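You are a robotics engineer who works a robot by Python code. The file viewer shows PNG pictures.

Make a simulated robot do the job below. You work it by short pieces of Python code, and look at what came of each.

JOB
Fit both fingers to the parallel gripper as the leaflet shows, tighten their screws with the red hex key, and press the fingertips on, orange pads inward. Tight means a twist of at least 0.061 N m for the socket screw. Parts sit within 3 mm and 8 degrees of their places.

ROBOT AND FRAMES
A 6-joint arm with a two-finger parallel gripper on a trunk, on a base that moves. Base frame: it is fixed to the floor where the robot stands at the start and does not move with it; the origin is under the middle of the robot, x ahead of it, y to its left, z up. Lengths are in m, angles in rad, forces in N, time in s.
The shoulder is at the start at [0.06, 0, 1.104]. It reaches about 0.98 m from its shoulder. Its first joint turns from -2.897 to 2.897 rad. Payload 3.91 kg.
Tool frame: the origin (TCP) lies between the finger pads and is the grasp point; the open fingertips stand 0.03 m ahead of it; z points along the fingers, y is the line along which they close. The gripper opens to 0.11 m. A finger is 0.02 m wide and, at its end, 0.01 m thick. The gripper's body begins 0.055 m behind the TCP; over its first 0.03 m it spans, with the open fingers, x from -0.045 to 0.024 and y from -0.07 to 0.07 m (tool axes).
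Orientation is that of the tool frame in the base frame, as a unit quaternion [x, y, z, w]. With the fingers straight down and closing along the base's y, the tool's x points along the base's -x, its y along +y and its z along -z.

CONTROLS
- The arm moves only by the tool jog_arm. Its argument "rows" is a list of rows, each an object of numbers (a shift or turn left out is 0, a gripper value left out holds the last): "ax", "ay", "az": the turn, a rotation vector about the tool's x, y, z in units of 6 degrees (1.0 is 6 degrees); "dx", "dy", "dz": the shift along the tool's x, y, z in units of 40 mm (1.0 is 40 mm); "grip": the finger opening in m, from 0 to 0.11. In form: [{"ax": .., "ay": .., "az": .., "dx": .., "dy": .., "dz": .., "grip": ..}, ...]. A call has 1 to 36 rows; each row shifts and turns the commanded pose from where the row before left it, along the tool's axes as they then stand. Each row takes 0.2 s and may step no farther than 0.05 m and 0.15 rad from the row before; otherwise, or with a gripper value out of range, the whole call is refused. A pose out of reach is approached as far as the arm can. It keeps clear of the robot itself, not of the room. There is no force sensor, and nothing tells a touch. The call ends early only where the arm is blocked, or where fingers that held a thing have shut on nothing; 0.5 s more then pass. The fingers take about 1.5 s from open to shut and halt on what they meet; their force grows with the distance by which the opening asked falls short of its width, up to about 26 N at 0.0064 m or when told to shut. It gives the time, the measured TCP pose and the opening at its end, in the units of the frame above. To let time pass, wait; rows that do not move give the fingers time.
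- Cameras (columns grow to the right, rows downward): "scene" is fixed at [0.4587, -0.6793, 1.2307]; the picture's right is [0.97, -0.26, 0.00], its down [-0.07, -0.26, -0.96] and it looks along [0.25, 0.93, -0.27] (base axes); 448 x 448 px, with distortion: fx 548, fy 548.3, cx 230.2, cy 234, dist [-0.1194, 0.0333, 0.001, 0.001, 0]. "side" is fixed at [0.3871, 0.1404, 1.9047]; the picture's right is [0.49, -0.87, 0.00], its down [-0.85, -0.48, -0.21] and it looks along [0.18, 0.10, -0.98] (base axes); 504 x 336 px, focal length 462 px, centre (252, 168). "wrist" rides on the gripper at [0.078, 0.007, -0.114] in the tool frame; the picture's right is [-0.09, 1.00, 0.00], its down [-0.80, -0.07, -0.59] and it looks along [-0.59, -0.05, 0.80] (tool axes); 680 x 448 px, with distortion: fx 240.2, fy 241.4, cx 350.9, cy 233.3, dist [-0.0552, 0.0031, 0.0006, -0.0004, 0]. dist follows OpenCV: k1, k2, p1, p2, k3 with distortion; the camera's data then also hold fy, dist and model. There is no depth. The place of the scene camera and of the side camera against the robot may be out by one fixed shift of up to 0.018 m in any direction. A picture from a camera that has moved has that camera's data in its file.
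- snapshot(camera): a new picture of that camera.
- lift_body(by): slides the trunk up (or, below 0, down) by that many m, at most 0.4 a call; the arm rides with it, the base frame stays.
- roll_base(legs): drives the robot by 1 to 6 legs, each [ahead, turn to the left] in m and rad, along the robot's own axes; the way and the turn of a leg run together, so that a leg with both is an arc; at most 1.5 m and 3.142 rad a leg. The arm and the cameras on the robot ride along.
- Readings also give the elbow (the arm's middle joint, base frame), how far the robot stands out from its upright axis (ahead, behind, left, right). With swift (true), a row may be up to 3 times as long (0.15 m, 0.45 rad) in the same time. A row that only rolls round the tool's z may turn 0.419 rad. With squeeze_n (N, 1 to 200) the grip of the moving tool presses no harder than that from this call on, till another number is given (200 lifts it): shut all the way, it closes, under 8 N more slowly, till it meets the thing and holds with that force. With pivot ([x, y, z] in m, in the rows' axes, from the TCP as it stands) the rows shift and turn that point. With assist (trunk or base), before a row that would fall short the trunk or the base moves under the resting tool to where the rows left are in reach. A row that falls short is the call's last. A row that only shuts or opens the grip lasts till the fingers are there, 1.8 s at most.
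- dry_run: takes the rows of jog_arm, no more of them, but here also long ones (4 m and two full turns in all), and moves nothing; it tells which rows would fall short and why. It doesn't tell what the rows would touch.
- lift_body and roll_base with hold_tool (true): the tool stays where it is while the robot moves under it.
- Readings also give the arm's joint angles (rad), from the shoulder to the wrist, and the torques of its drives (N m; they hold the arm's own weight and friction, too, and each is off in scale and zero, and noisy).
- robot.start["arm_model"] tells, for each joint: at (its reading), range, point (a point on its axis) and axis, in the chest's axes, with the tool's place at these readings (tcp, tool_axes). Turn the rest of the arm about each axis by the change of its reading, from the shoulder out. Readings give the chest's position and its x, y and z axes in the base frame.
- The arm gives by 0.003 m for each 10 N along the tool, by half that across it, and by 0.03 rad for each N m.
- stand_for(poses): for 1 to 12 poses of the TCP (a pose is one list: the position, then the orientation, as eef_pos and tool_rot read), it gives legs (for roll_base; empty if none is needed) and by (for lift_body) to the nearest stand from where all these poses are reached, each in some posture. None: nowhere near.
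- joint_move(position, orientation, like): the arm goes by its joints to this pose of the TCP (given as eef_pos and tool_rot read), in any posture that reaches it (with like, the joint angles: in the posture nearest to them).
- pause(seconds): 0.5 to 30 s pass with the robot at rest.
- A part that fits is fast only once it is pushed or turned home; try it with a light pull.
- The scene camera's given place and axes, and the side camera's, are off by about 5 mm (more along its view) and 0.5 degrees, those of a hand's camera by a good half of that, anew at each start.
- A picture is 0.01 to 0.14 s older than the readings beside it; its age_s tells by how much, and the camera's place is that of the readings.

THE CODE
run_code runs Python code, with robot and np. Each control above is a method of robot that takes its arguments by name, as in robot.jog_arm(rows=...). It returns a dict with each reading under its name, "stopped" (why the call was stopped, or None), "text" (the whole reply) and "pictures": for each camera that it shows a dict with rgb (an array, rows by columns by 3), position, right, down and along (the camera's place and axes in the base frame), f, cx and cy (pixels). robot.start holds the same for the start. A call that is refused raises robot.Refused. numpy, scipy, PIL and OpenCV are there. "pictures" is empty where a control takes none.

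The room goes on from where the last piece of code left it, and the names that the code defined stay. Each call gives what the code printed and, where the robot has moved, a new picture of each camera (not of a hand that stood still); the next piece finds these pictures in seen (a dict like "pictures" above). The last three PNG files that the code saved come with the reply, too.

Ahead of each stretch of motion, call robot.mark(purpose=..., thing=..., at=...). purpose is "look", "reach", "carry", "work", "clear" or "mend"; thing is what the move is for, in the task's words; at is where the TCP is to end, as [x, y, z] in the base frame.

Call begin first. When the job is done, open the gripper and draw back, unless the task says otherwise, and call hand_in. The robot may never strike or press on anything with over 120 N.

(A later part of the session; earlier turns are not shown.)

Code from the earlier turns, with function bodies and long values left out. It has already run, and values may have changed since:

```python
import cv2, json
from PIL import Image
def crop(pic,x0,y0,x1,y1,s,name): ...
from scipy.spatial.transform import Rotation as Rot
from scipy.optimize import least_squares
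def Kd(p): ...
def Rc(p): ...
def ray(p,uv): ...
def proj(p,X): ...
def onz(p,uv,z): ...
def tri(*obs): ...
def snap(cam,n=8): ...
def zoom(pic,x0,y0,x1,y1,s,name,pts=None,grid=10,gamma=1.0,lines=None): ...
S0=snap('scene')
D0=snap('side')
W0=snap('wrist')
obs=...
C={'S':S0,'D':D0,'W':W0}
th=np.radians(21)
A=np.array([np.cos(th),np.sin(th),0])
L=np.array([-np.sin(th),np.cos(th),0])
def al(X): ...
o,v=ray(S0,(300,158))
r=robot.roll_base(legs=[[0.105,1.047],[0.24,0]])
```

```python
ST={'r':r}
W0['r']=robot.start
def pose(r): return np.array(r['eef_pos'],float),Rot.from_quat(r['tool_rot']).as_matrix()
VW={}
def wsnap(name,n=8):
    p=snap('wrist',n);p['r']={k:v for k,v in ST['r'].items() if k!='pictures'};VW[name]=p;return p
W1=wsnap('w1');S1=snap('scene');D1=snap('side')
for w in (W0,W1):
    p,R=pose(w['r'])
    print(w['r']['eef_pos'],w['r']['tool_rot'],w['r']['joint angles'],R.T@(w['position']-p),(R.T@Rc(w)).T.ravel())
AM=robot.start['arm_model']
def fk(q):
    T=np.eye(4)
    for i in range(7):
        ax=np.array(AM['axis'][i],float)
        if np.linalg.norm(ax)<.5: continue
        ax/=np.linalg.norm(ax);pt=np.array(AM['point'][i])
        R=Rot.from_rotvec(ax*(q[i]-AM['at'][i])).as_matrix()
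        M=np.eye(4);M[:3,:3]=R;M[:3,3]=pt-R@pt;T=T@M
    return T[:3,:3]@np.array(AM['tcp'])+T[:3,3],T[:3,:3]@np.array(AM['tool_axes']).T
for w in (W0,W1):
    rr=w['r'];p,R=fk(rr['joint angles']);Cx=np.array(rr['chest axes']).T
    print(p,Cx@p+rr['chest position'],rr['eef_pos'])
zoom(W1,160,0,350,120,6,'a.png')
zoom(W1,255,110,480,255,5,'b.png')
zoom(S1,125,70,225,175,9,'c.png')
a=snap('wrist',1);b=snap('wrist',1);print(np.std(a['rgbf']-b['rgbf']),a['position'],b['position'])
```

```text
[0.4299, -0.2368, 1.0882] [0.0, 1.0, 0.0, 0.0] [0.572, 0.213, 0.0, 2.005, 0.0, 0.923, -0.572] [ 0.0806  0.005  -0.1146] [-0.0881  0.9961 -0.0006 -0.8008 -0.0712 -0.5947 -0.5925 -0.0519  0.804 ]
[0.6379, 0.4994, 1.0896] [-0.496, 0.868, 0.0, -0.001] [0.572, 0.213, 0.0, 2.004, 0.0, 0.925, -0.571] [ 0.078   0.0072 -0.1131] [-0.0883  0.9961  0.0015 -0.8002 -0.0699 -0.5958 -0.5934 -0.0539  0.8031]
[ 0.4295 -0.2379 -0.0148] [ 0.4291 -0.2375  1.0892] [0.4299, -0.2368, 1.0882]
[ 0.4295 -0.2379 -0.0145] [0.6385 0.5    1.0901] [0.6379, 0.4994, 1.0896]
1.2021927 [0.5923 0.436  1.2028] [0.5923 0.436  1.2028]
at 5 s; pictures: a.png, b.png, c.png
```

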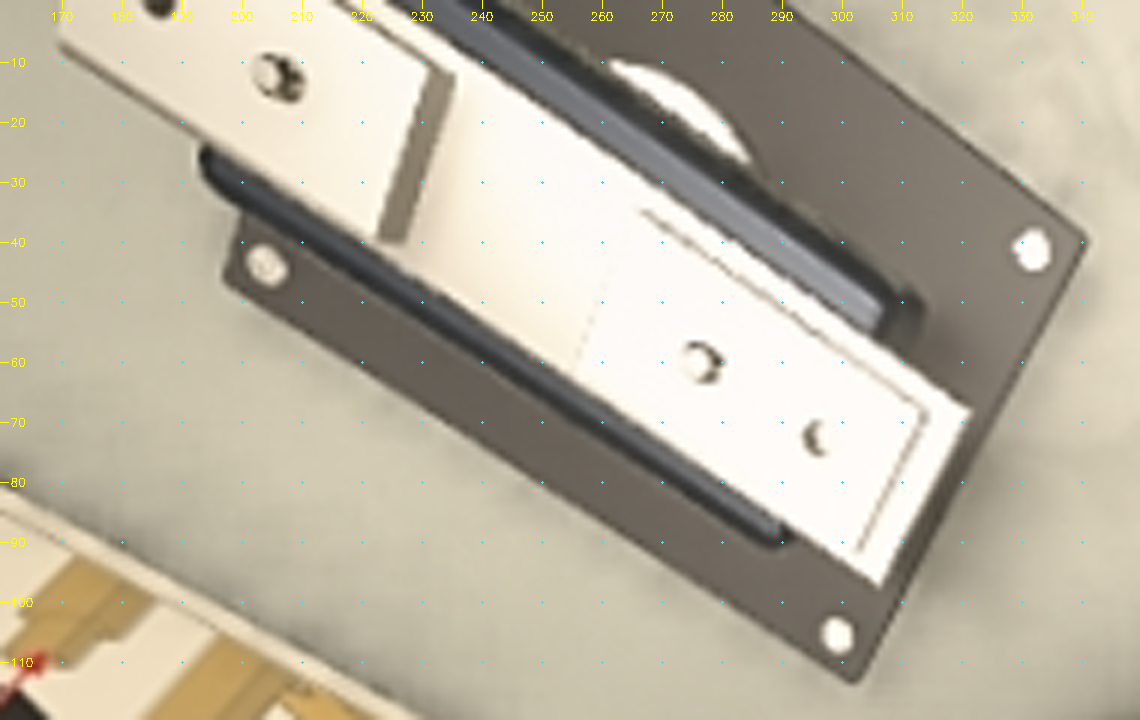

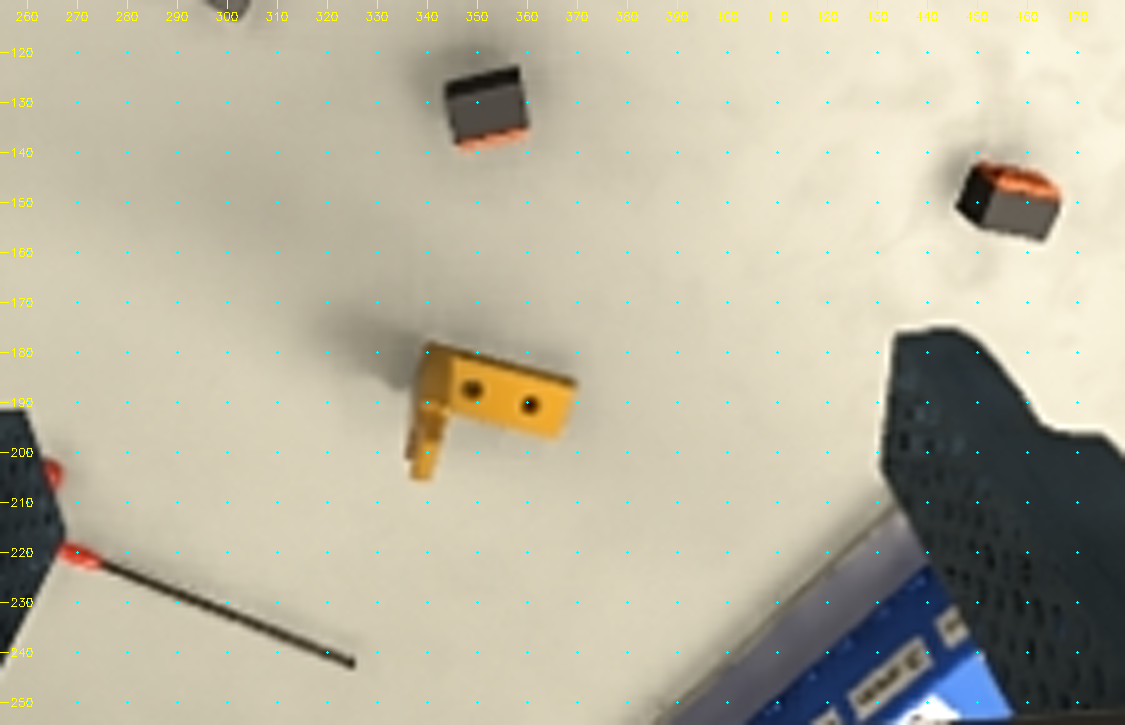

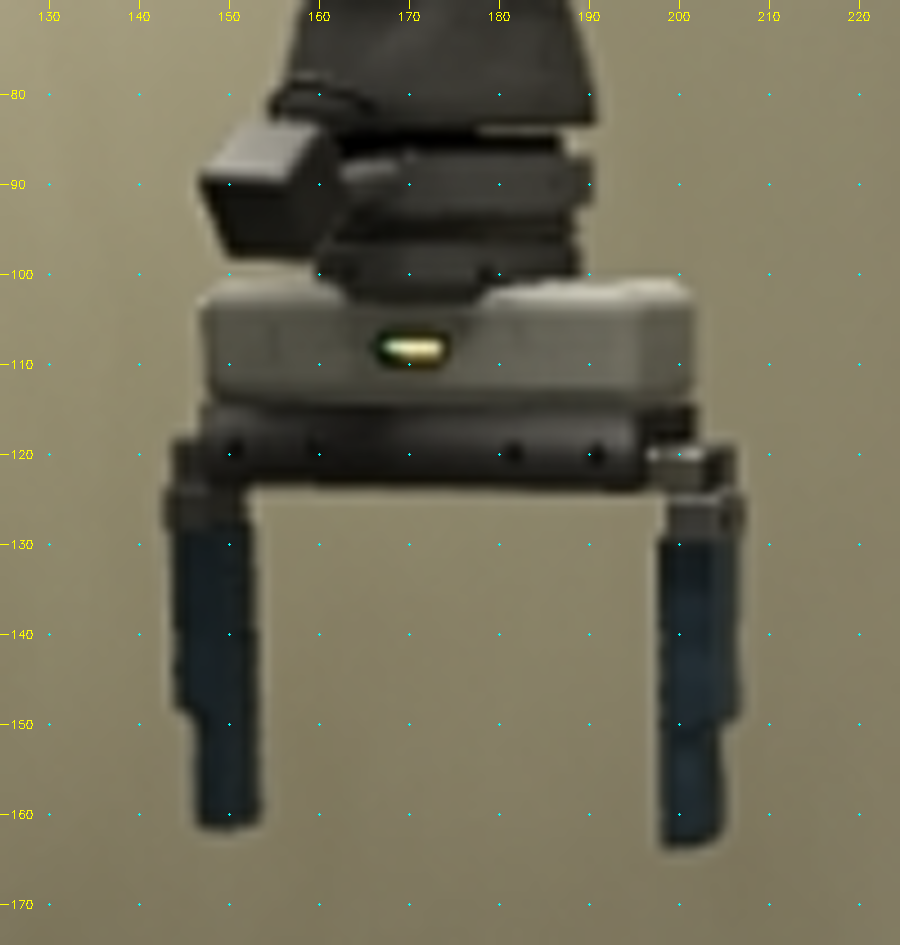

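```python
obs['bpFL']['w1']=(331.6,41.2);obs['bpBR']['w1']=(204.1,43.8);obs['bpBL']=dict(w1=(299.2,105.4),D=(202,94.2))
obs['pinL']['w1']=(276.5,60);obs['pinR']['w1']=(206,12.5);obs['holeL']['w1']=(296.8,72.6)
obs['fBi']=dict(w1=(349,187.4),D=(154.9,60.7));obs['fBo']=dict(w1=(360.6,190.4),D=(146.2,62))
obs['fBtop']['w1']=(339.6,200.5);obs['keytip']['w1']=(325.5,242.3)
obs['tabFL']=dict(w1=(600,150),D=(1,159.5),S=(36,248))
obs['leafL']=dict(w1=(241,126),D=(232.5,70.5),S=(247.5,280))
C={'S':S0,'D':D0,'W':W0,'w1':W1}
def adj(p,x):
    q=dict(p);R=Rot.from_rotvec(x[3:6]).as_matrix()@Rc(p);q['position']=p['position']+x[:3];q['right'],q['down'],q['along']=R.T;return q
names=list(obs);cams=list(C)
X0=np.array([tri(*[(C[c],uv) for c,uv in obs[n].items()])[0] for n in names])
def res(x):
    cc={c:adj(C[c],x[6*i:6*i+6]) for i,c in enumerate(cams)};X=x[24:].reshape(-1,3);o=[]
    for n,Xn in zip(names,X):
        for c,uv in obs[n].items(): o+=list((proj(cc[c],Xn)[0]-uv)/(.4 if n not in('tabFL','leafL') else 1))
    for i,c in enumerate(cams):
        o+=list(x[6*i:6*i+3]/(.01 if c in 'SD' else .003))+list(x[6*i+3:6*i+6]/(.008 if c in 'SD' else .005))
    Ra,Rb=pose(W0['r'])[1],pose(W1['r'])[1]
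    o+=list((Ra.T@x[12:15]-Rb.T@x[18:21])/.0012)+list((Ra.T@x[15:18]-Rb.T@x[21:24])/.0015)
    return np.array(o)
s=least_squares(res,np.r_[np.zeros(24),X0.ravel()],loss='soft_l1',x_scale=.001)
print(s.cost,len(s.fun));print(s.x[:24].reshape(4,6))
PT=dict(zip(names,s.x[24:].reshape(-1,3)))
for n in names: print(n,PT[n],al(PT[n]))
CA={c:adj(C[c],s.x[6*i:6*i+6]) for i,c in enumerate(cams)}
p,R=pose(W1['r'])
print('mount corr',R.T@s.x[18:21],R.T@s.x[21:24])
tips=np.array([[x,y,.03] for x in(-.01,.01) for y in(-.065,-.055,.055,.065)])
zoom(W1,220,165,470,235,5,'a.png',pts=proj(CA['w1'],p+tips@R.T))
zoom(S1,135,130,215,175,12,'b.png',pts=proj(CA['S'],p+tips@R.T))
p,R=pose(W0['r']);zoom(S0,40,260,100,335,10,'c.png',pts=proj(CA['S'],p+tips@R.T))
```

```text
13.646292606516432 160
[[-0.0128 -0.0097 -0.0051  0.002  -0.0092  0.0012]
 [-0.0046 -0.006   0.0017 -0.0077  0.0044 -0.0073]
 [ 0.0031  0.0022  0.0001  0.0022 -0.0024 -0.0031]
 [-0.0008  0.0036  0.0002  0.0032  0.0013 -0.0025]]
bpFL [0.5989 0.4088 0.8121] [0.7056 0.167  0.8121]
bpFR [0.649  0.2755 0.8118] [0.7047 0.0246 0.8118]
bpBR [0.7355 0.3087 0.813 ] [0.7972 0.0246 0.813 ]
spFL [0.6325 0.1703 0.8101] [ 0.6516 -0.0677  0.8101]
spFR [0.6653 0.0836 0.8107] [ 0.6511 -0.1603  0.8107]
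spBR [0.7008 0.097  0.8109] [ 0.689  -0.1605  0.8109]
spBL [0.6687 0.1838 0.8101] [ 0.6901 -0.068   0.8101]
scr1 [0.6577 0.1572 0.825 ] [ 0.6704 -0.0889  0.825 ]
scr2 [0.6749 0.1097 0.8263] [ 0.6694 -0.1395  0.8263]
pinL [0.6536 0.3941 0.9012] [0.7515 0.1337 0.9012]
pinR [0.6804 0.3231 0.9009] [0.751  0.0578 0.9009]
holeL [0.6452 0.415  0.8978] [0.7511 0.1563 0.8978]
holeR [0.6889 0.303  0.8973] [0.7518 0.036  0.8973]
fAo [0.6798 0.017  0.8085] [ 0.6407 -0.2278  0.8085]
fAi [0.6954 0.0012 0.809 ] [ 0.6497 -0.2481  0.809 ]
fAtop [ 0.7058 -0.0092  0.8676] [ 0.6556 -0.2615  0.8676]
fBtop [0.7134 0.5797 0.8676] [0.8738 0.2855 0.8676]
keytip [0.8193 0.6662 0.8062] [1.0037 0.3284 0.8062]
bpBL [0.6852 0.4413 0.8125] [0.7978 0.1664 0.8125]
fBi [0.7047 0.5926 0.8087] [0.8702 0.3008 0.8087]
fBo [0.695  0.6164 0.7936] [0.8697 0.3264 0.7936]
tabFL [0.3017 0.7899 0.8009] [0.5647 0.6293 0.8009]
leafL [0.78   0.4081 0.8067] [0.8745 0.1015 0.8067]
mount corr [-0.0027  0.0025 -0.0002] [-0.0027 -0.0021  0.0025]
at 5 s; pictures: a.png, b.png, c.png
```

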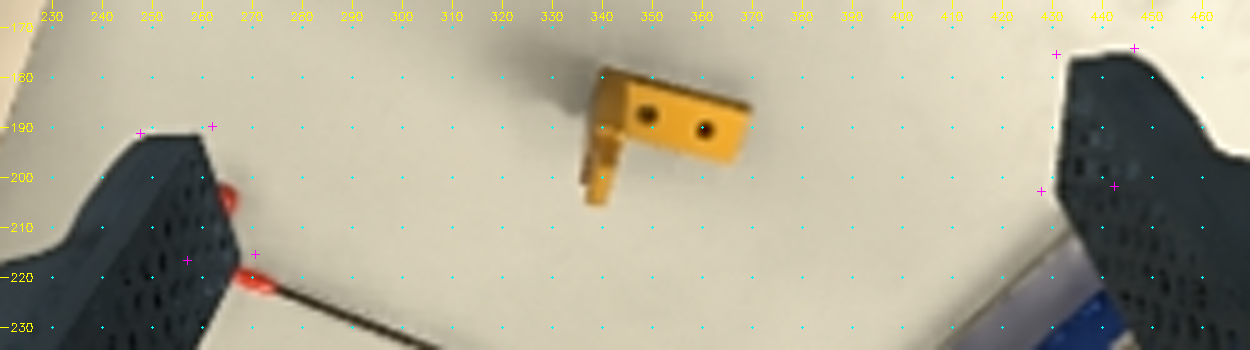

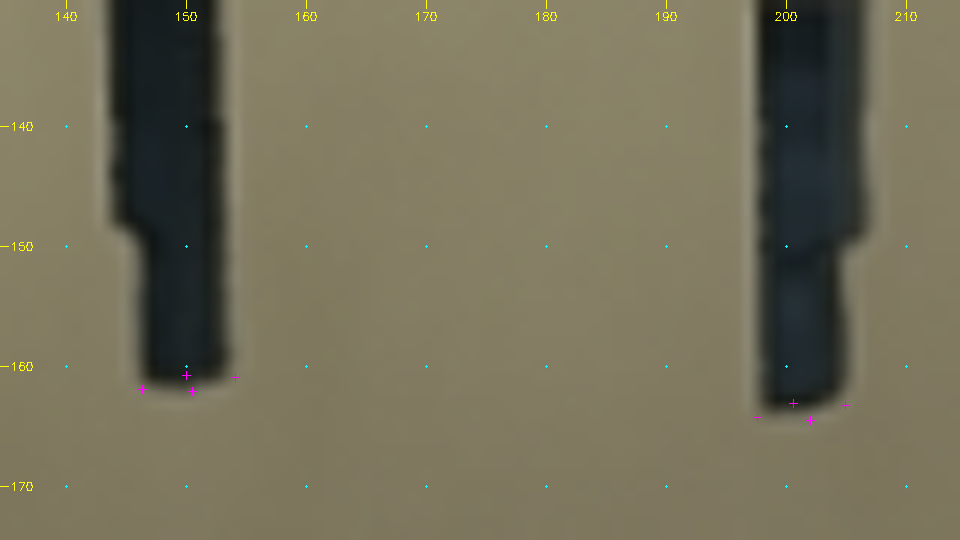

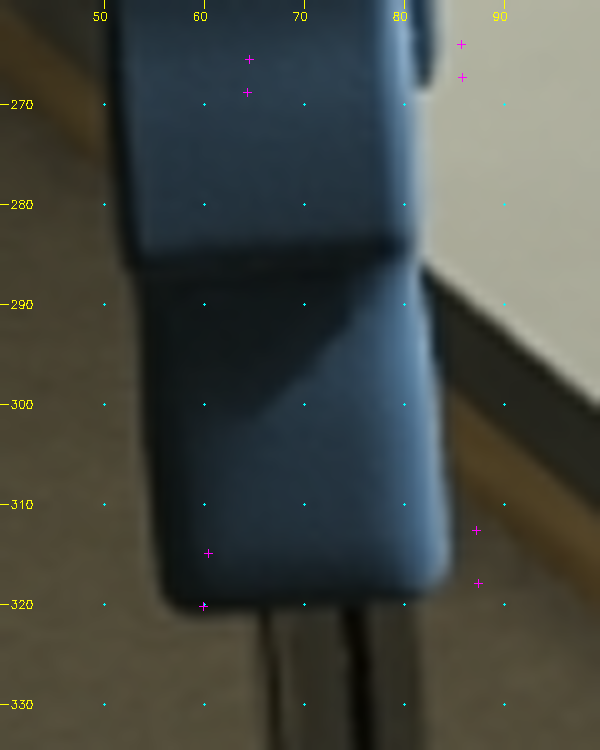

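```python
def Rz(phi):
    f=np.radians(phi);return np.array([[np.cos(f),np.sin(f),0],[np.sin(f),-np.cos(f),0],[0,0,-1.]]).T
def azim(R): return np.degrees(np.arctan2(R[1,0],R[0,0]))%360
CMD={'p':np.array([0.6382,0.4997,1.0898]),'R':pose(W1['r'])[1],'g':0.11}
LOG=[]
def torows(poses,p0=None,R0=None):
    p=CMD['p'] if p0 is None else p0;R=CMD['R'] if R0 is None else R0;rows=[]
    for q,Q,g in poses:
        d=R.T@(q-p)/.04;a=Rot.from_matrix(R.T@Q).as_rotvec()/np.radians(6)
        row=dict(dx=d[0],dy=d[1],dz=d[2],ax=a[0],ay=a[1],az=a[2]);row={k:float(v) for k,v in row.items()}
        if g is not None: row['grip']=float(g)
        rows.append(row);p,R=q,Q
    return rows
def path(pts,dphi=None,R1=None,g=None,v=.03,w=.12,blend=.03,rot_span=(0,1),g_at=0,nmin=2):
    """smooth path through pts; turn by dphi deg about vertical (or to R1)"""
    P=[CMD['p']]+[np.array(x,float) for x in pts];R0=CMD['R']
    D=[P[0]]
    for i in range(1,len(P)-1):
        a,b=P[i-1]-P[i],P[i+1]-P[i];la,lb=np.linalg.norm(a),np.linalg.norm(b);c=min(blend,la*.5,lb*.5)
        for t in np.linspace(0,1,12): D.append(P[i]+(1-t)**2*a/la*c+t*t*b/lb*c)
    D.append(P[-1]);D=np.array(D);s=np.r_[0,np.cumsum(np.linalg.norm(np.diff(D,axis=0),axis=1)+1e-12)]
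    if dphi is None: dphi=0
    Ry=lambda t:Rot.from_rotvec([0,0,np.radians(dphi)*t]).as_matrix()
    if R1 is None: R1=Ry(1)@R0
    rv=Rot.from_matrix((Ry(1)@R0).T@R1).as_rotvec()
    n=nmin
    while True:
        k=np.arange(n)+.5;vel=np.minimum(1,np.minimum(k,n-k)/2.);u=np.cumsum(vel)/vel.sum()
        t=np.clip((u-rot_span[0])/(rot_span[1]-rot_span[0]),0,1)
        ang=np.hypot(np.radians(dphi),np.linalg.norm(rv))
        if np.max(np.diff(np.r_[0,u]))*s[-1]<=v and np.max(np.diff(np.r_[0,t]))*ang<=w: break
        n+=1
    return [(np.array([np.interp(ui*s[-1],s,D[:,j]) for j in range(3)]),Ry(ti)@R0@Rot.from_rotvec(rv*ti).as_matrix(),g if ui>=g_at else None) for ui,ti in zip(u,t)]
def run(poses,quiet=False,**kw):
    for i in range(0,len(poses),36):
        ch=poses[i:i+36]
        r=robot.jog_arm(rows=torows(ch),**kw);ST['r']=r
        CMD['p'],CMD['R']=ch[-1][0].copy(),ch[-1][1].copy()
        p,R=pose(r);LOG.append((CMD['p'].copy(),CMD['R'].copy(),{k:v for k,v in r.items() if k!='pictures'}))
        if not quiet or r['stopped']: print('t',r['time'],'stop',r['stopped'],'cmd',CMD['p'],'err mm',((p-CMD['p'])*1e3).round(1),'rot mrad',(Rot.from_matrix(R@CMD['R'].T).as_rotvec()*1e3).round(1),'open',r['opening'],'\n  q',r['joint angles'],'tq',r['joint torques'],'chest',r['chest position'])
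        if r['stopped']: print(r['text']);break
    return r
def grip(g,**kw): return run([(CMD['p'],CMD['R'],g)],**kw)
def go(pts,phi=None,dphi=None,**kw):
    jk={k:kw.pop(k) for k in('squeeze_n','quiet') if k in kw}
    if phi is not None:
        if dphi is None: dphi=(phi-azim(CMD['R'])+180)%360-180
        kw['R1']=Rz(phi)
    return run(path(pts,dphi=dphi,**kw),**jk)
a=onz(CA['w1'],(349,187.4),.809);b=onz(CA['w1'],(360.6,190.4),.809);print(a,b,np.degrees(np.arctan2(*(b-a)[1::-1])))
tg=[0.7134,0.5785,0.935]
robot.mark(purpose="reach",thing="finger",at=[0.7134,0.5785,0.865])
go([tg],phi=218,g=0.04)
W2=wsnap('w2');zoom(W2,280,90,420,230,7,'a.png')
```

```text
[0.7047 0.5926 0.809 ] [0.6911 0.6096 0.809 ] 128.48655603232982
t 7.4 stop None cmd [0.7134 0.5785 0.935 ] err mm [-1.   1.2 -1.2] rot mrad [1.2 2.5 0.5] open 0.0398 
  q [0.503, 0.658, 0.0, 1.782, 0.003, 0.702, -0.133] tq [-0.77, -21.62, 1.84, -6.78, 0.04, 0.06, 0.2] chest [0.216, 0.2508, 1.1044]
at 7 s; pictures: scene, wrist, side, a.png
```

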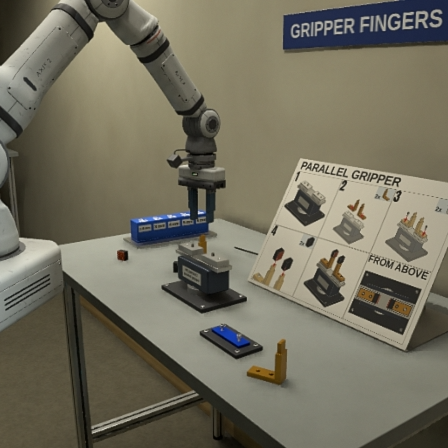

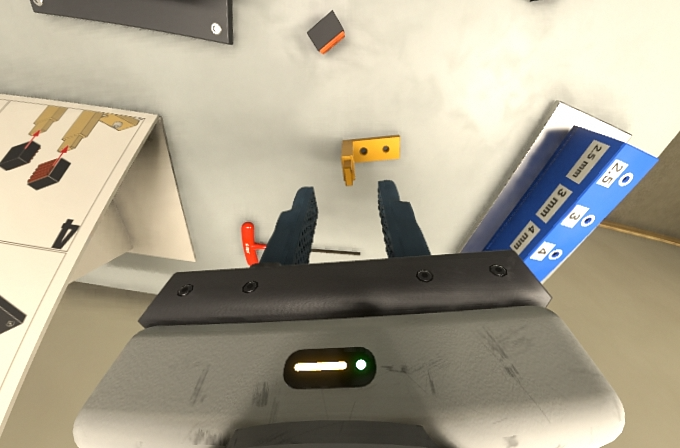

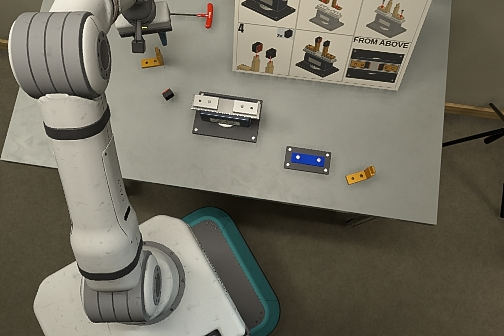

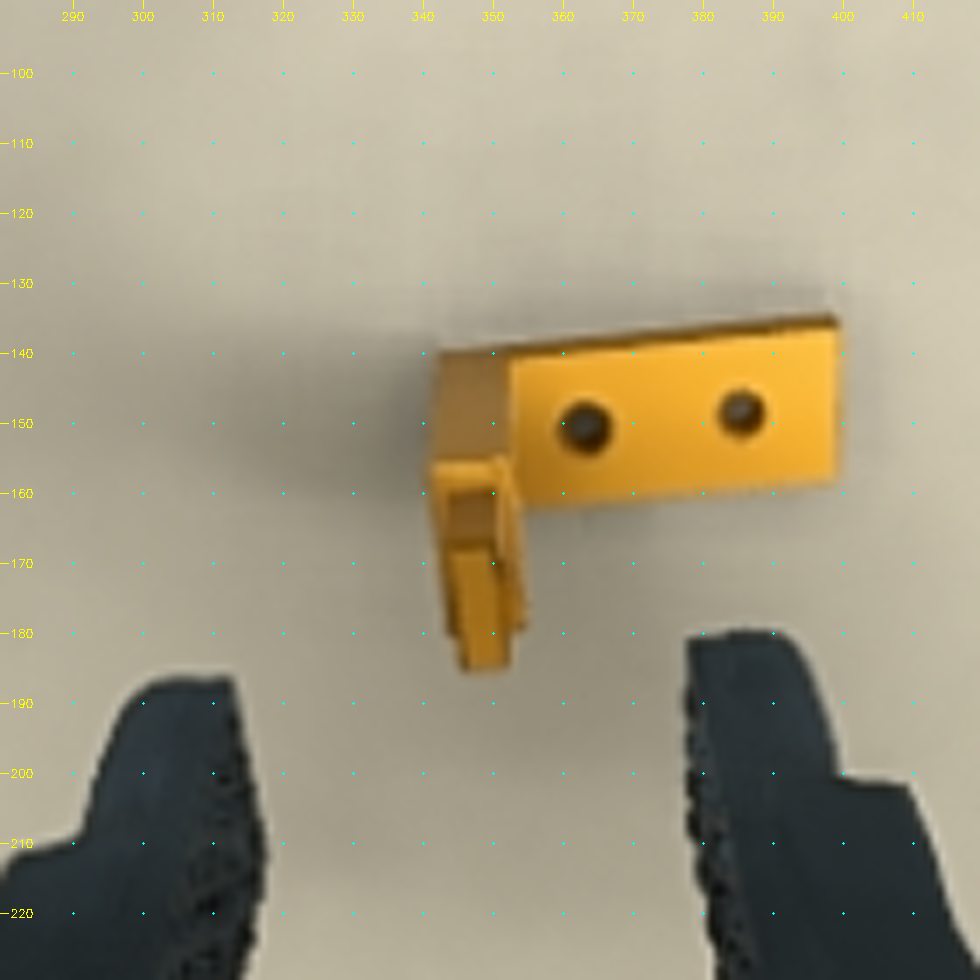

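```python
src='''
from scipy.ndimage import map_coordinates
from scipy.sparse import lil_matrix
PAR={};PRI={}
def par(n,v,s): PAR[n]=float(v);PRI[n]=(float(v),float(s))
def par6(n,v,s):
    for k,a,b in zip('xyzabc',v,s): par(n+'.'+k,a,b)
def get6(P,n): return np.array([P[n+'.'+k] for k in 'xyzabc'])
def rv(v): return cv2.Rodrigues(np.array(v,float))[0]
def pj(K,d,c):
    x=c[:,0]/c[:,2];y=c[:,1]/c[:,2];r=x*x+y*y;k=1+d[0]*r+d[1]*r*r
    return np.c_[K[0,0]*(x*k+2*d[2]*x*y+d[3]*(r+2*x*x))+K[0,2],K[1,1]*(y*k+d[2]*(r+2*y*y)+2*d[3]*x*y)+K[1,2]]
OBJ={};V={};NS=8
def objpose(P,o,vn=None):
    x=get6(P,o);R=rv([x[3],x[4],0])@rv([0,0,x[5]]);p=x[:3].copy();fr=OBJ[o]['frame']
    if fr=='world': p[2]+=P['zt'];return p,R
    if fr=='tool':
        tp,tR=toolpose(P,vn);return tp+tR@p,tR@R@np.diag([1.,-1,-1])
    tp,tR=objpose(P,fr,vn);return tp+tR@p,tR@R
def toolpose(P,vn):
    x=get6(P,vn);return V[vn]['p0']+x[:3],rv(x[3:])@V[vn]['R0']
def campose(P,vn):
    p,R=toolpose(P,vn)
    if not V[vn]['wrist']: return p,R
    m=get6(P,'m');return p+R@(MP0+m[:3]),R@rv(m[3:])@MR0
def cam(vn):
    q=dict(V[vn]['pic']);p,R=campose(PAR,vn);q['position']=p;q['right'],q['down'],q['along']=R.T;return q
_t=(np.arange(NS)+1)/(NS+1)
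_BE=[]
for ax in range(3):
    for i in(0,1):
        for j in(0,1):
            e=np.zeros((NS,3));e[:,ax]=_t;e[:,(ax+1)%3]=i;e[:,(ax+2)%3]=j;_BE.append(e)
_BE=np.vstack(_BE);_BT=np.repeat(np.eye(3),4*NS,0)
_a=np.arange(16)*np.pi/8;_CE=np.c_[np.cos(_a),np.sin(_a),0*_a];_CT=np.c_[-np.sin(_a),np.cos(_a),0*_a]
def samples(P,o,tan=False):
    bx,ci=OBJ[o]['geom'](P)[:2];X=[]
    for b in bx: b=np.array(b).reshape(3,2);X.append(b[:,0]+_BE*(b[:,1]-b[:,0]))
    for c in ci: X.append(np.array(c[:3])+_CE*c[3])
    X=np.vstack(X)
    if tan: return X,np.vstack([_BT]*len(bx)+[_CT]*len(ci)),np.r_[np.repeat(np.arange(12*len(bx)),NS),np.repeat(1000+np.arange(len(ci)),16)]
    return X
def inbox(X,b): b=np.array(b).reshape(3,2);return np.all((X>b[:,0])&(X<b[:,1]),1)
def hitbox(o,X,b,e=1.5e-4):
    b=np.array(b).reshape(3,2);d=X-o+1e-12;t1=(b[:,0]+e-o)/d;t2=(b[:,1]-e-o)/d
    a=np.minimum(t1,t2).max(1);c=np.maximum(t1,t2).min(1);return (a<c)&(a<1)&(c>0)
def visible(vn):
    v=V[vn];P=PAR;cp,cR=campose(P,vn);K,d=Kd(v['pic']);H,W=v['pic']['rgb'].shape[:2];out={}
    occ=[]
    for o in v['objs']:
        p,R=objpose(P,o,vn);G=OBJ[o]['geom'](P);occ+=[(p,R,b) for b in G[0]+(G[2] if len(G)>2 else [])]
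    if v['wrist']:
        p,R=toolpose(P,vn);g=v['pic']['r']['opening']/2
        for s in(1,-1):
            occ+=[(p,R,[-.0115,.0115,*sorted([s*(g+.0005),s*(g+.0125)]),-.06,.031]),(p,R,[-.012,.012,*sorted([s*(g+.0005),s*(g+.017)]),-.06,.006])]
        occ.append((p,R,[-.045,.024,-.072,.072,-.09,-.056]))
    for o in v['objs']:
        X,T,ids=samples(P,o,True);bx=OBJ[o]['geom'](P)[0];ok=np.ones(len(X),bool)
        u=np.roll(T,1,1);w=np.roll(T,2,1);cnt=np.zeros(len(X),int)
        for i in(1,-1):
            for j in(1,-1):
                if bx: cnt+=np.any([inbox(X+1e-4*(i*u+j*w),b) for b in bx],0)
        ok&=(cnt%2==1)|(ids>=1000)
        p,R=objpose(P,o,vn);Xw=X@R.T+p;c=(Xw-cp)@cR;ok&=(c[:,2]>.02)&(np.hypot(c[:,0],c[:,1])<2.2*c[:,2])
        uv=pj(K,d,c);t=pj(K,d,c+1e-4*(T@R.T)@cR)-uv;ln=np.linalg.norm(t,axis=1);t/=ln[:,None]+1e-12
        ok&=(uv[:,0]>4)&(uv[:,0]<W-5)&(uv[:,1]>4)&(uv[:,1]<H-5)&(ln>.15*1e-4*K[0,0]/np.abs(c[:,2]))
        for p2,R2,b in occ: ok&=~hitbox((cp-p2)@R2,(Xw-p2)@R2,b)
        for x0,y0,x1,y1 in v.get('mask',[]): ok&=~((uv[:,0]>x0)&(uv[:,0]<x1)&(uv[:,1]>y0)&(uv[:,1]<y1))
        out[o]=(np.where(ok)[0],uv[ok],t[ok],ids[ok])
    return out
def measure(vn,rad=2.,thr=10,sep=1.6,only=None):
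    v=V[vn];im=v['pic']['rgbf'];vis=visible(vn)
    if only is None: v['edges']={}
    if not vis: return
    AU=np.vstack([x[1] for x in vis.values()]);AT=np.vstack([x[2] for x in vis.values()]);AI=np.concatenate([x[3]+2000*k for k,x in enumerate(vis.values())])
    for k,(o,(idx,uv,t,ids)) in enumerate(vis.items()):
        if only is not None and o not in only: continue
        v['edges'].pop(o,None)
        if len(idx)==0 or o in v.get('skip',()): continue
        n=np.c_[-t[:,1],t[:,0]];D=AU[None]-uv[:,None]
        dn=(D*n[:,None]).sum(2);dt=np.abs((D*t[:,None]).sum(2))
        nb=(np.abs(t@AT.T)>.85)&(dt<6)&(AI[None]!=(ids+2000*k)[:,None])
        hi=np.where(nb&(dn>=0),dn,99).min(1);lo=np.where(nb&(dn<0),dn,-99).max(1)
        s=np.arange(-rad-.25,rad+.26,.25)
        def S(off): return np.stack([np.mean([map_coordinates(im[...,ch],[uv[:,1,None]+n[:,1,None]*(s+off)+a*t[:,1,None],uv[:,0,None]+n[:,0,None]*(s+off)+a*t[:,0,None]],order=1) for a in(-.8,0,.8)],0) for ch in range(3)],2)
        g=np.linalg.norm(S(.75)+S(.35)-S(-.35)-S(-.75),axis=2)/2
        pk=np.zeros_like(g);pk[:,1:-1]=np.where((g[:,1:-1]>=g[:,:-2])&(g[:,1:-1]>g[:,2:]),g[:,1:-1],0)
        pk*=(s[None]<hi[:,None]*.5)&(s[None]>lo[:,None]*.5)
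        j=np.clip(pk.argmax(1),1,len(s)-2);i=np.arange(len(j));a,b,c=g[i,j-1],g[i,j],g[i,j+1]
        off=s[j]+.25*np.clip(.5*(a-c)/(a-2*b+c-1e-9),-1,1)
        ok=(pk[i,j]>thr)&(hi>sep)&(lo<-sep)&(pk[i,j]>.4*g.max(1))
        if ok.any(): v['edges'][o]=(idx[ok],(uv+n*off[:,None])[ok],n[ok])
def vres(P,vn,cache=None):
    v=V[vn];cp,cR=campose(P,vn);K,d=v['Kd'];o=[np.zeros(0)]
    for ob,(idx,uv,n) in v['edges'].items():
        X=(cache[ob] if cache is not None else samples(P,ob))[idx]
        p,R=objpose(P,ob,vn);o.append(((pj(K,d,(X@R.T+p-cp)@cR)-uv)*n).sum(1)/.4)
    for f,uv,sg in v['pts']: o.append((pj(K,d,((f(P,vn)-cp)@cR)[None])[0]-uv)/sg)
    return np.concatenate(o)
class Spy(dict):
    def __getitem__(s,k): s.used.add(k);return dict.__getitem__(s,k)
SD={}
def solve(views=None,free=None,it=4,verbose=True):
    views=list(V) if views is None else views;dep={};gd={}
    for vn in views:
        sp=Spy(PAR);sp.used=set();vres(sp,vn);dep[vn]=[k for k in sp.used if PRI[k][1]>0 and (free is None or any(k.startswith(f) for f in free))]
        sp.used=set()
        for ob in V[vn]['edges']: samples(sp,ob)
        gd[vn]=sp.used
    ks=sorted(set(sum(dep.values(),[])));ix={k:i for i,k in enumerate(ks)}
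    for _ in range(it):
        H=np.diag([1/PRI[k][1]**2 for k in ks]);b=np.array([(PAR[k]-PRI[k][0])/PRI[k][1]**2 for k in ks])
        for vn in views:
            cache={ob:samples(PAR,ob) for ob in V[vn]['edges']}
            r=vres(PAR,vn,cache)
            if len(r)==0 or not dep[vn]: continue
            J=[]
            for k in dep[vn]:
                PAR[k]+=1e-6;J.append((vres(PAR,vn,None if k in gd[vn] else cache)-r)/1e-6);PAR[k]-=1e-6
            J=np.array(J).T;w=V[vn].get('w',1)/(1+(r/1.5)**2);ii=[ix[k] for k in dep[vn]]
            H[np.ix_(ii,ii)]+=J.T@(J*w[:,None]);b[ii]+=J.T@(w*r)
        dx=-np.linalg.solve(H,b)
        for k,d_ in zip(ks,dx): PAR[k]+=d_
    SD.update(zip(ks,np.sqrt(np.diag(np.linalg.inv(H)))))
    if verbose: print(' '.join(f"{vn}:{len(r)}/{np.median(np.abs(r))*.4:.2f}" for vn in views for r in [vres(PAR,vn)] if len(r)))
def show(*pre):
    for f in pre: print(' '.join(f"{k}={PAR[k]*1e3:.2f}({SD.get(k,0)*1e3:.2f})" for k in PAR if k.startswith(f)))
def overlay(vn,box,s,name,gamma=1.):
    v=V[vn];x0,y0,x1,y1=[int(max(0,a)) for a in box];zoom(v['pic'],x0,y0,x1,y1,s,name,gamma=gamma,grid=10 if s>=5 else 50);c=np.array(Image.open(name))
    T=lambda u:(int(round(((u[0]-x0+.5)*s-.5)*16)),int(round(((u[1]-y0+.5)*s-.5)*16)))
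    for o,(idx,uv,t,ids) in visible(vn).items():
        for u,tt in zip(uv,t): cv2.line(c,T(u-tt*4/s),T(u+tt*4/s),(0,255,0),1,cv2.LINE_AA,4)
    for o,(idx,uv,n) in v['edges'].items():
        for u in uv: cv2.circle(c,T(u),20,(255,0,255),-1,cv2.LINE_AA,4)
    Image.fromarray(c).save(name)
def readpose(pic):
    r=pic['r'];p1,R1=pose(r)
    R2=Rot.from_matrix(Rc(pic)).as_matrix()@MR0.T;p2=pic['position']-R2@MP0
    p3,R3=fk(r['joint angles']);cp,cR=(np.array(r['chest position']),Rot.from_matrix(np.array(r['chest axes']).T).as_matrix())
    p3=cR@p3+cp;R3=cR@R3
    return (p1+p2+2*p3)/4,Rot.from_matrix(np.array([R1,R2,R3])).mean().as_matrix()
def addview(vn,pic,objs,wrist=True):
    p0,R0=readpose(pic) if wrist else (np.array(pic['position']),Rot.from_matrix(Rc(pic)).as_matrix())
    V[vn]=dict(pic=pic,objs=list(objs),wrist=wrist,p0=p0,R0=R0,edges={},pts=[],Kd=Kd(pic))
    par6(vn,np.zeros(6),[.0005]*3+[.001]*3 if wrist else [.012]*3+[.009]*3)
def wpt(n): return lambda P,vn:np.array([P[n+'.x'],P[n+'.y'],P[n+'.z']])
def opt(o,f):
    def g(P,vn):
        p,R=objpose(P,o,vn);return p+R@np.array(f(P))
    return g
def tpt(f):
    def g(P,vn):
        p,R=toolpose(P,vn);return p+R@np.array(f(P))
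    return g
'''
exec(src)
ms=[(pose(w['r'])[1].T@(w['position']-pose(w['r'])[0]),pose(w['r'])[1].T@Rc(w)) for w in(W0,W1,W2)]
print([m[0] for m in ms])
MP0=np.mean([m[0] for m in ms]+[np.array([.078,.007,-.114])],0);MR0=Rot.from_matrix(np.array([m[1] for m in ms])).mean().as_matrix()
par6('m',np.zeros(6),[.003]*3+[.005]*3);par('zt',.802,.01)
# gripper frame: x = away from robot, y = left
for k,v in dict(px=.054,py=.079,pz=.008,bx=.046,by=.071,bz=.0105,br=.0042,jx=.013,ji=.018,jo=.072,jz=.096,rz=.086,rx=.017,ry=.075,r0=.079,hx=.026,hy=.056,h0=.032,pin=.038,pinz=.101,pinr=.0025).items(): par('g_'+k,v,.003)
for k,v in dict(t=.0045,w=.01,L=.049,ft=.007,uh=.052,tt=.0027,tw=.007,th=.066,h1=.016,hd=.021,r1=.0034,r2=.003).items(): par('f_'+k,v,.003)
def gG(P):
    g=lambda k:P['g_'+k]
    bx=[[-g('px'),g('px'),-g('py'),g('py'),0,g('pz')],[-g('rx'),g('rx'),-g('ry'),g('ry'),g('r0'),g('rz')],[-g('jx'),g('jx'),g('ji'),g('jo'),g('rz'),g('jz')],[-g('jx'),g('jx'),-g('jo'),-g('ji'),g('rz'),g('jz')]]
    ci=[[i*g('bx'),j*g('by'),g('bz'),g('br')] for i in(1,-1) for j in(1,-1)]
    return bx,ci,[[-.029,.029,-.06,.06,.025,g('r0')],[-.025,.025,-.025,.025,.01,.03]]
def gF(P):
    f=lambda k:P['f_'+k]
    return [[f('t'),f('L'),-f('w'),f('w'),0,f('ft')],[-f('t'),f('t'),-f('w'),f('w'),0,f('uh')],[-f('tt'),f('tt'),-f('tw'),f('tw'),f('uh'),f('th')]],[[f('h1'),0,f('ft'),f('r1')],[f('h1')+f('hd'),0,f('ft'),f('r2')]]
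def addobj(n,geom,x,frame='world',s=(.01,.01,0,0,0,.1)): OBJ[n]=dict(geom=geom,frame=frame);par6(n,x,s)
addobj('G',gG,[.6671,.3586,0,0,0,np.radians(20.8)])
addobj('FB',gF,[.7145,.580,0,0,0,np.radians(128.5)]);addobj('FA',gF,[.7062,-.0097,0,0,0,np.radians(134.6)])
addview('S',S0,['G','FA','FB'],False);addview('D',D0,['G','FA','FB'],False);addview('W',W0,['G']);addview('w1',W1,['G','FB']);addview('w2',W2,['G','FB'])
for i,c in enumerate('SD'):
    for j,k in enumerate('xyzabc'): PAR[c+'.'+k]=s.x[6*i+j]
obs['fBi']['w2']=(363.2,150.6);obs['fBo']['w2']=(385.4,148.6);obs['fBtop']['w2']=(348,176.6)
zoom(W2,20,0,250,60,5,'a.png');zoom(W2,540,90,670,275,6,'b.png');zoom(W2,230,205,420,275,6,'c.png')
```

```text
[array([ 0.0806,  0.005 , -0.1146]), array([ 0.078 ,  0.0072, -0.1131]), array([ 0.0797,  0.0069, -0.1119])]
at 7 s; pictures: a.png, b.png, c.png
```

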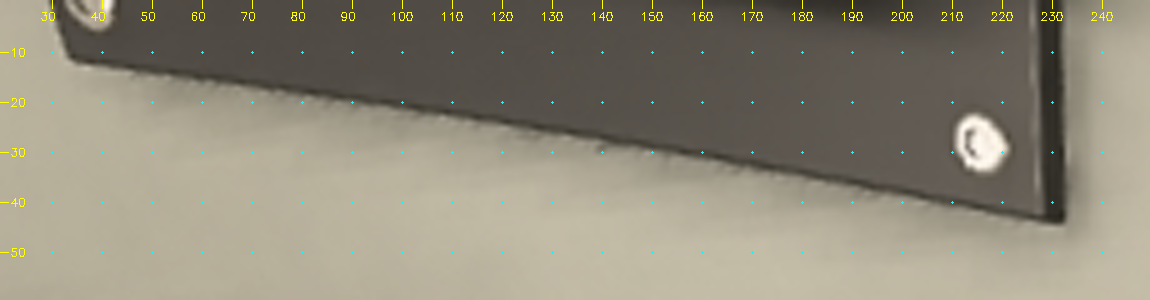

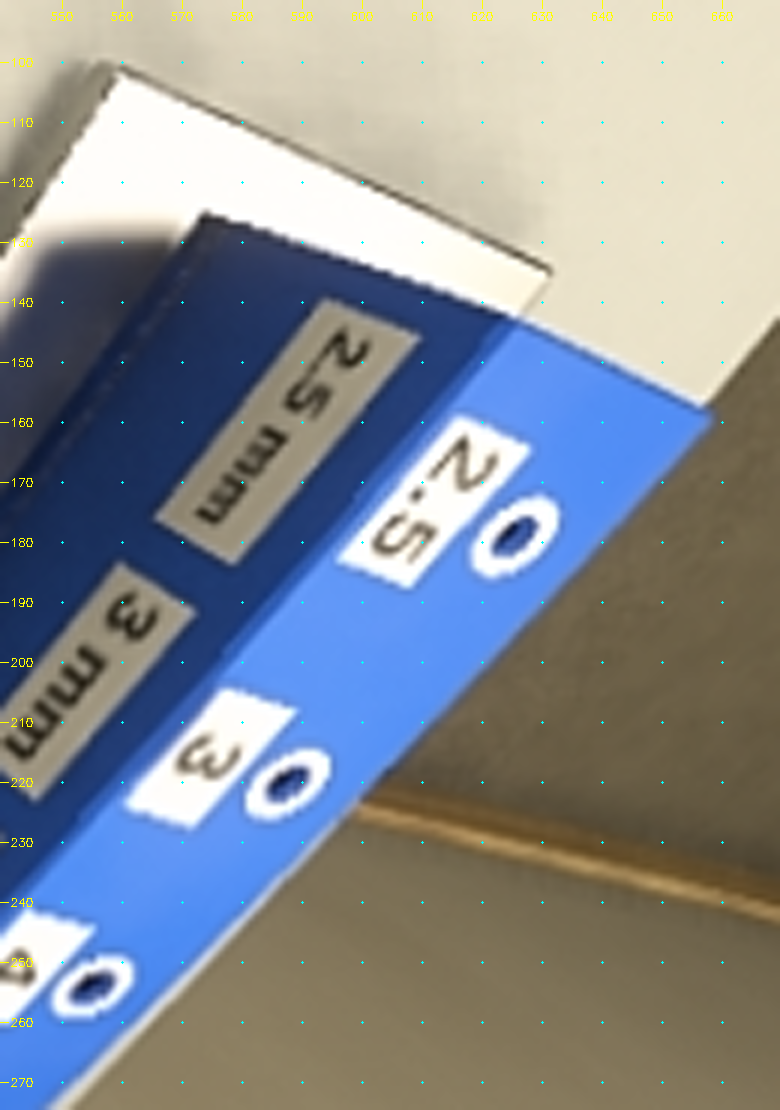

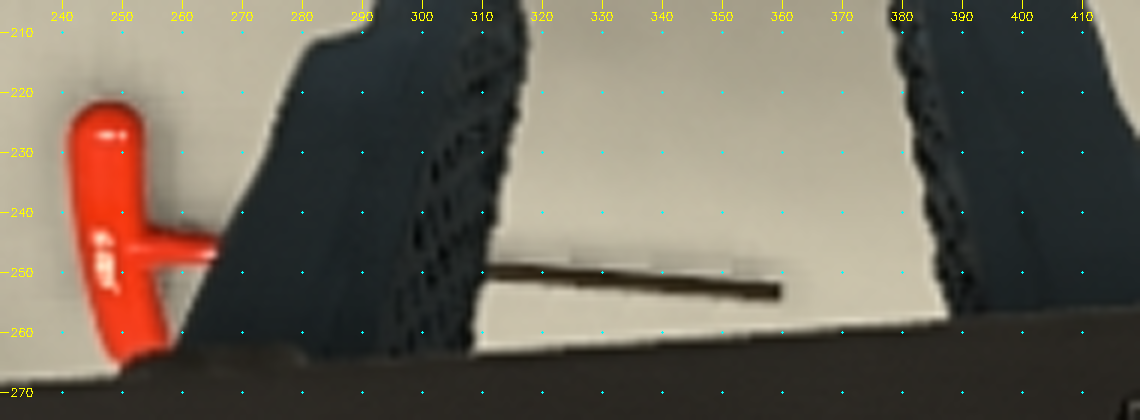

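```python
obs['bpBL']['w2']=(215.2,28);obs['keytip']['w2']=(360,253.3)
obs['h25']=dict(w2=(625.3,179.1),D=(57.3,55.6));obs['h3']=dict(w2=(587.6,220.3),D=(62.4,39.3));obs['h4']=dict(w2=(555,254),D=(67.5,23.1))
FN={}
for n,(i,j) in dict(bpFL=(-1,1),bpFR=(-1,-1),bpBR=(1,-1),bpBL=(1,1)).items(): FN[n]=opt('G',lambda P,i=i,j=j:[i*P['g_bx'],j*P['g_by'],P['g_bz']])
for n,j in dict(L=1,R=-1).items():
    FN['pin'+n]=opt('G',lambda P,j=j:[0,j*P['g_pin'],P['g_jz']+.0025]);FN['hole'+n]=opt('G',lambda P,j=j:[0,j*(P['g_pin']+P['f_hd']),P['g_jz']])
for n in 'AB':
    FN[f'f{n}i']=opt('F'+n,lambda P:[P['f_h1'],0,P['f_ft']]);FN[f'f{n}o']=opt('F'+n,lambda P:[P['f_h1']+P['f_hd'],0,P['f_ft']]);FN[f'f{n}top']=opt('F'+n,lambda P:[0,0,P['f_th']])
def addpt(n,o,sg=.4,X=None):
    if n not in FN:
        if X is None: X=tri(*[(cam(c),uv) for c,uv in o.items()])[0]
        for k,v in zip('xyz',X): par(n+'.'+k,v,.05)
        FN[n]=wpt(n)
    for c,uv in o.items(): V[c]['pts'].append((FN[n],np.array(uv,float),sg))
for n,o in obs.items(): addpt(n,o,1. if n in('tabFL','leafL') else .7 if n[:3] in('pin','hol','scr') else .4)
par('t_d',.0008,.001);par('t_x',.0095,.0005)
def tipobs(vn,l,r_,sg=.5,xs=1):
    g=V[vn]['pic']['r']['opening']/2
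    for s_,uv in((-1,l),(1,r_)):
        if uv is not None: V[vn]['pts'].append((tpt(lambda P,s_=s_:[xs*P['t_x'],s_*(g+P['t_d']),.03]),np.array(uv),sg))
tipobs('w1',(259.5,191.5),(433.5,176));tipobs('w2',(312.7,186.4),(377.8,180.6));tipobs('w1',(267.7,217),(430.8,203.5),1.,-1)
solve(it=6);show('m.','zt','G.','FB.','FA.','t_')
overlay('w2',(320,120,420,200),10,'a.png');overlay('w1',(160,0,350,120),6,'b.png');overlay('S',(150,225,300,395),6,'c.png')
```

```text
S:40/0.08 D:52/0.08 W:20/0.10 w1:32/0.09 w2:20/0.06
m.x=-4.33(0.67) m.y=2.29(0.34) m.z=2.04(1.01) m.a=-5.44(1.69) m.b=-0.30(2.31) m.c=1.41(1.39)
zt=800.93(2.06)
G.x=666.74(0.72) G.y=359.59(0.70) G.z=0.00(0.00) G.a=0.00(0.00) G.b=0.00(0.00) G.c=364.14(2.74)
FB.x=713.13(0.81) FB.y=581.39(0.72) FB.z=0.00(0.00) FB.a=0.00(0.00) FB.b=0.00(0.00) FB.c=2249.54(14.97)
FA.x=706.05(1.28) FA.y=-7.41(1.33) FA.z=0.00(0.00) FA.a=0.00(0.00) FA.b=0.00(0.00) FA.c=2359.94(27.95)
t_d=1.03(0.32) t_x=9.77(0.25)
at 7 s; pictures: a.png, b.png, c.png
```

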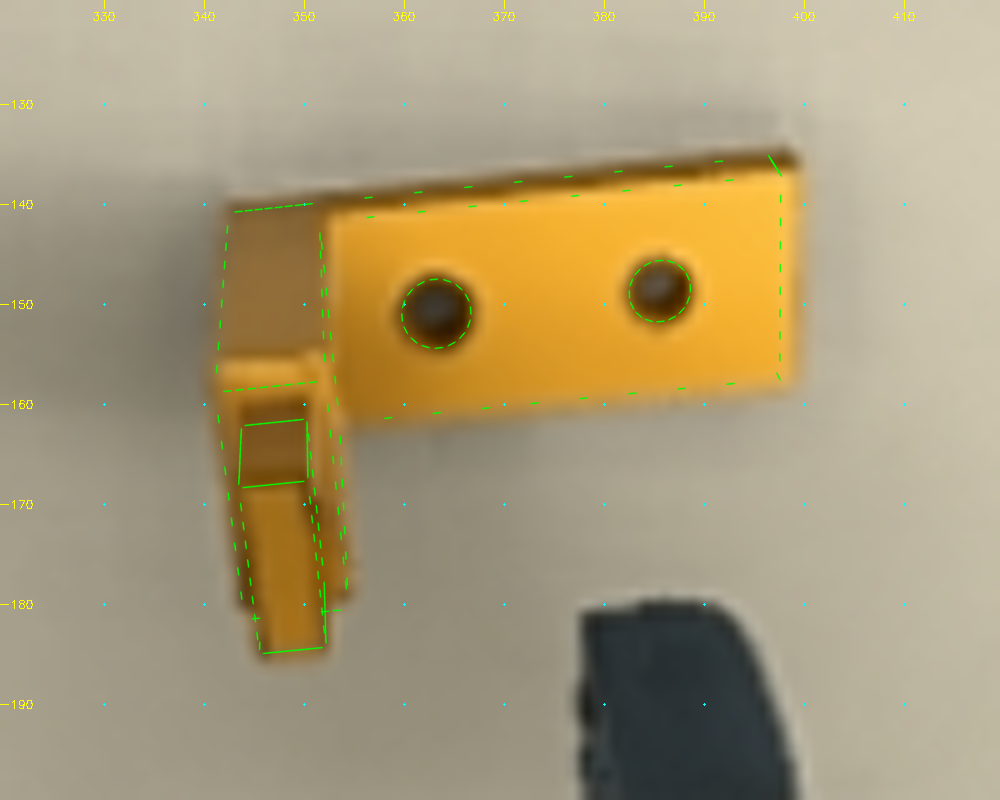

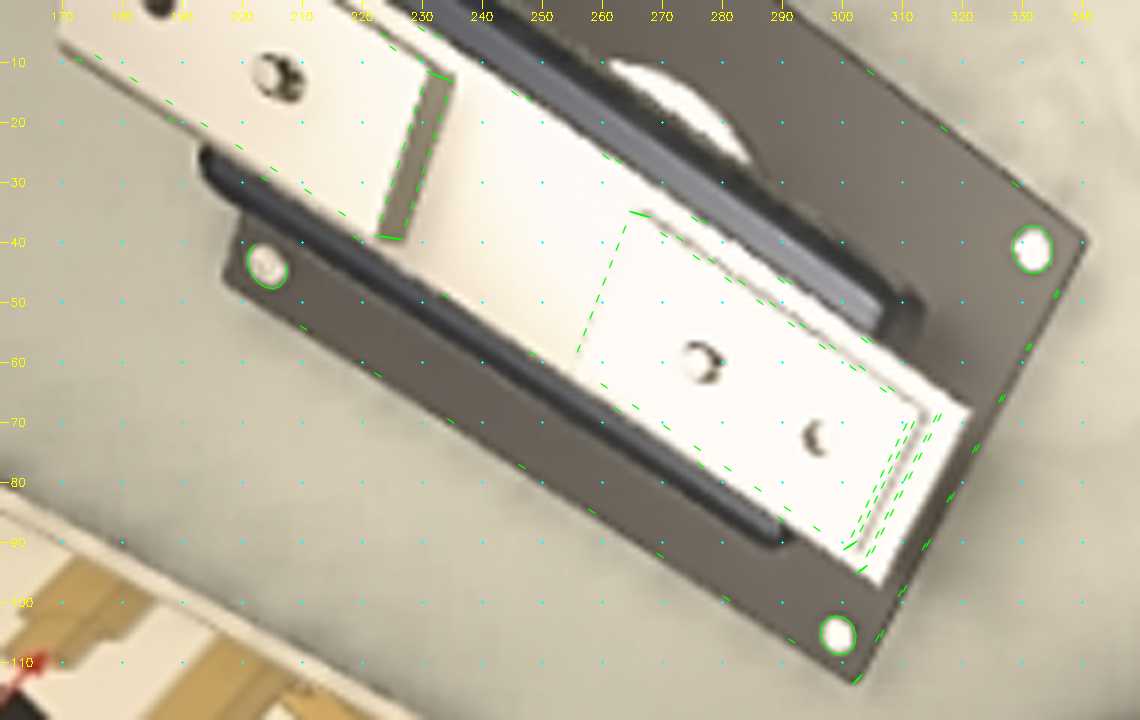

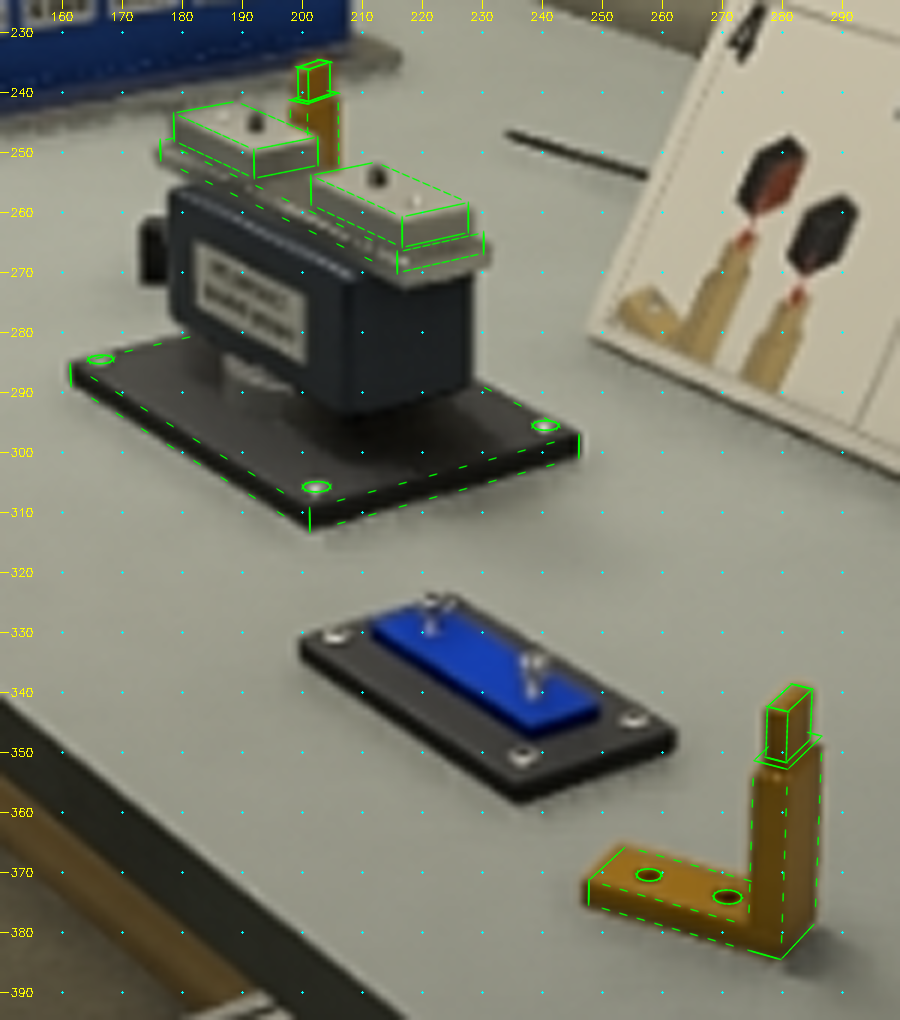

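```python
PAR.update(f_w=.011,f_L=.0505,f_uh=.050,f_tw=.0075,f_t=.005,g_rx=.018,g_ry=.077,g_jx=.014,g_jo=.0725,g_r0=.078,f_r1=.0038)
V['W']['w']=.3
for i in range(4):
    for vn in V: measure(vn,rad=1.5)
    solve(it=3)
show('m.','zt','G.','FB.','FA.','t_','g_','f_','w1.','w2.')
overlay('w2',(320,120,420,200),10,'a.png');overlay('w1',(160,0,350,120),6,'b.png');overlay('S',(150,225,300,395),6,'c.png')
print(toolpose(PAR,'w2'),CMD)
```

```text
S:397/0.14 D:181/0.11 W:154/0.19 w1:205/0.10 w2:177/0.15
S:409/0.13 D:223/0.10 W:158/0.18 w1:210/0.08 w2:185/0.13
S:411/0.14 D:223/0.10 W:164/0.20 w1:211/0.08 w2:185/0.14
S:411/0.14 D:223/0.10 W:163/0.20 w1:213/0.08 w2:185/0.14
m.x=-4.19(0.58) m.y=2.26(0.28) m.z=2.13(1.00) m.a=-5.44(1.25) m.b=-1.30(1.26) m.c=1.07(1.16)
zt=801.22(1.31)
G.x=666.95(0.63) G.y=359.79(0.56) G.z=0.00(0.00) G.a=0.00(0.00) G.b=0.00(0.00) G.c=364.26(1.34)
FB.x=712.97(0.66) FB.y=581.44(0.62) FB.z=0.00(0.00) FB.a=0.00(0.00) FB.b=0.00(0.00) FB.c=2245.14(3.28)
FA.x=706.38(0.92) FA.y=-7.61(1.07) FA.z=0.00(0.00) FA.a=0.00(0.00) FA.b=0.00(0.00) FA.c=2374.75(7.23)
t_d=1.02(0.31) t_x=9.78(0.25)
g_px=54.91(0.13) g_py=79.46(0.20) g_pz=8.44(0.27) g_bx=46.05(0.11) g_by=70.86(0.16) g_bz=10.27(0.26) g_br=3.57(0.05) g_jx=14.15(0.09) g_ji=18.37(0.12) g_jo=73.65(0.32) g_jz=95.23(0.30) g_rz=82.78(0.40) g_rx=17.61(0.22) g_ry=78.77(0.38) g_r0=74.25(0.38) g_hx=26.00(0.00) g_hy=56.00(0.00) g_h0=32.00(0.00) g_pin=37.96(0.35) g_pinz=101.00(0.00) g_pinr=2.50(0.00)
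f_t=4.95(0.11) f_w=10.74(0.07) f_L=50.63(0.19) f_ft=7.31(0.20) f_uh=48.68(0.29) f_tt=2.82(0.11) f_tw=7.56(0.08) f_th=66.16(0.25) f_h1=15.03(0.15) f_hd=21.99(0.15) f_r1=3.54(0.08) f_r2=3.09(0.08)
w1.x=-0.31(0.38) w1.y=-0.25(0.38) w1.z=-0.06(0.40) w1.a=-0.12(0.88) w1.b=0.66(0.90) w1.c=0.91(0.77)
w2.x=0.32(0.40) w2.y=0.21(0.41) w2.z=0.09(0.40) w2.a=0.06(0.92) w2.b=-0.38(0.94) w2.c=-0.86(0.76)
(array([0.7124, 0.58  , 0.934 ]), array([[-0.7873, -0.6165, -0.0017],
       [-0.6165,  0.7873,  0.0018],
       [ 0.0002,  0.0024, -1.    ]])) {'p': array([0.7134, 0.5785, 0.935 ]), 'R': array([[-0.788 , -0.6157, -0.    ],
       [-0.6157,  0.788 ,  0.    ],
       [-0.    , -0.    , -1.    ]]), 'g': 0.11}
at 7 s; pictures: a.png, b.png, c.png
```

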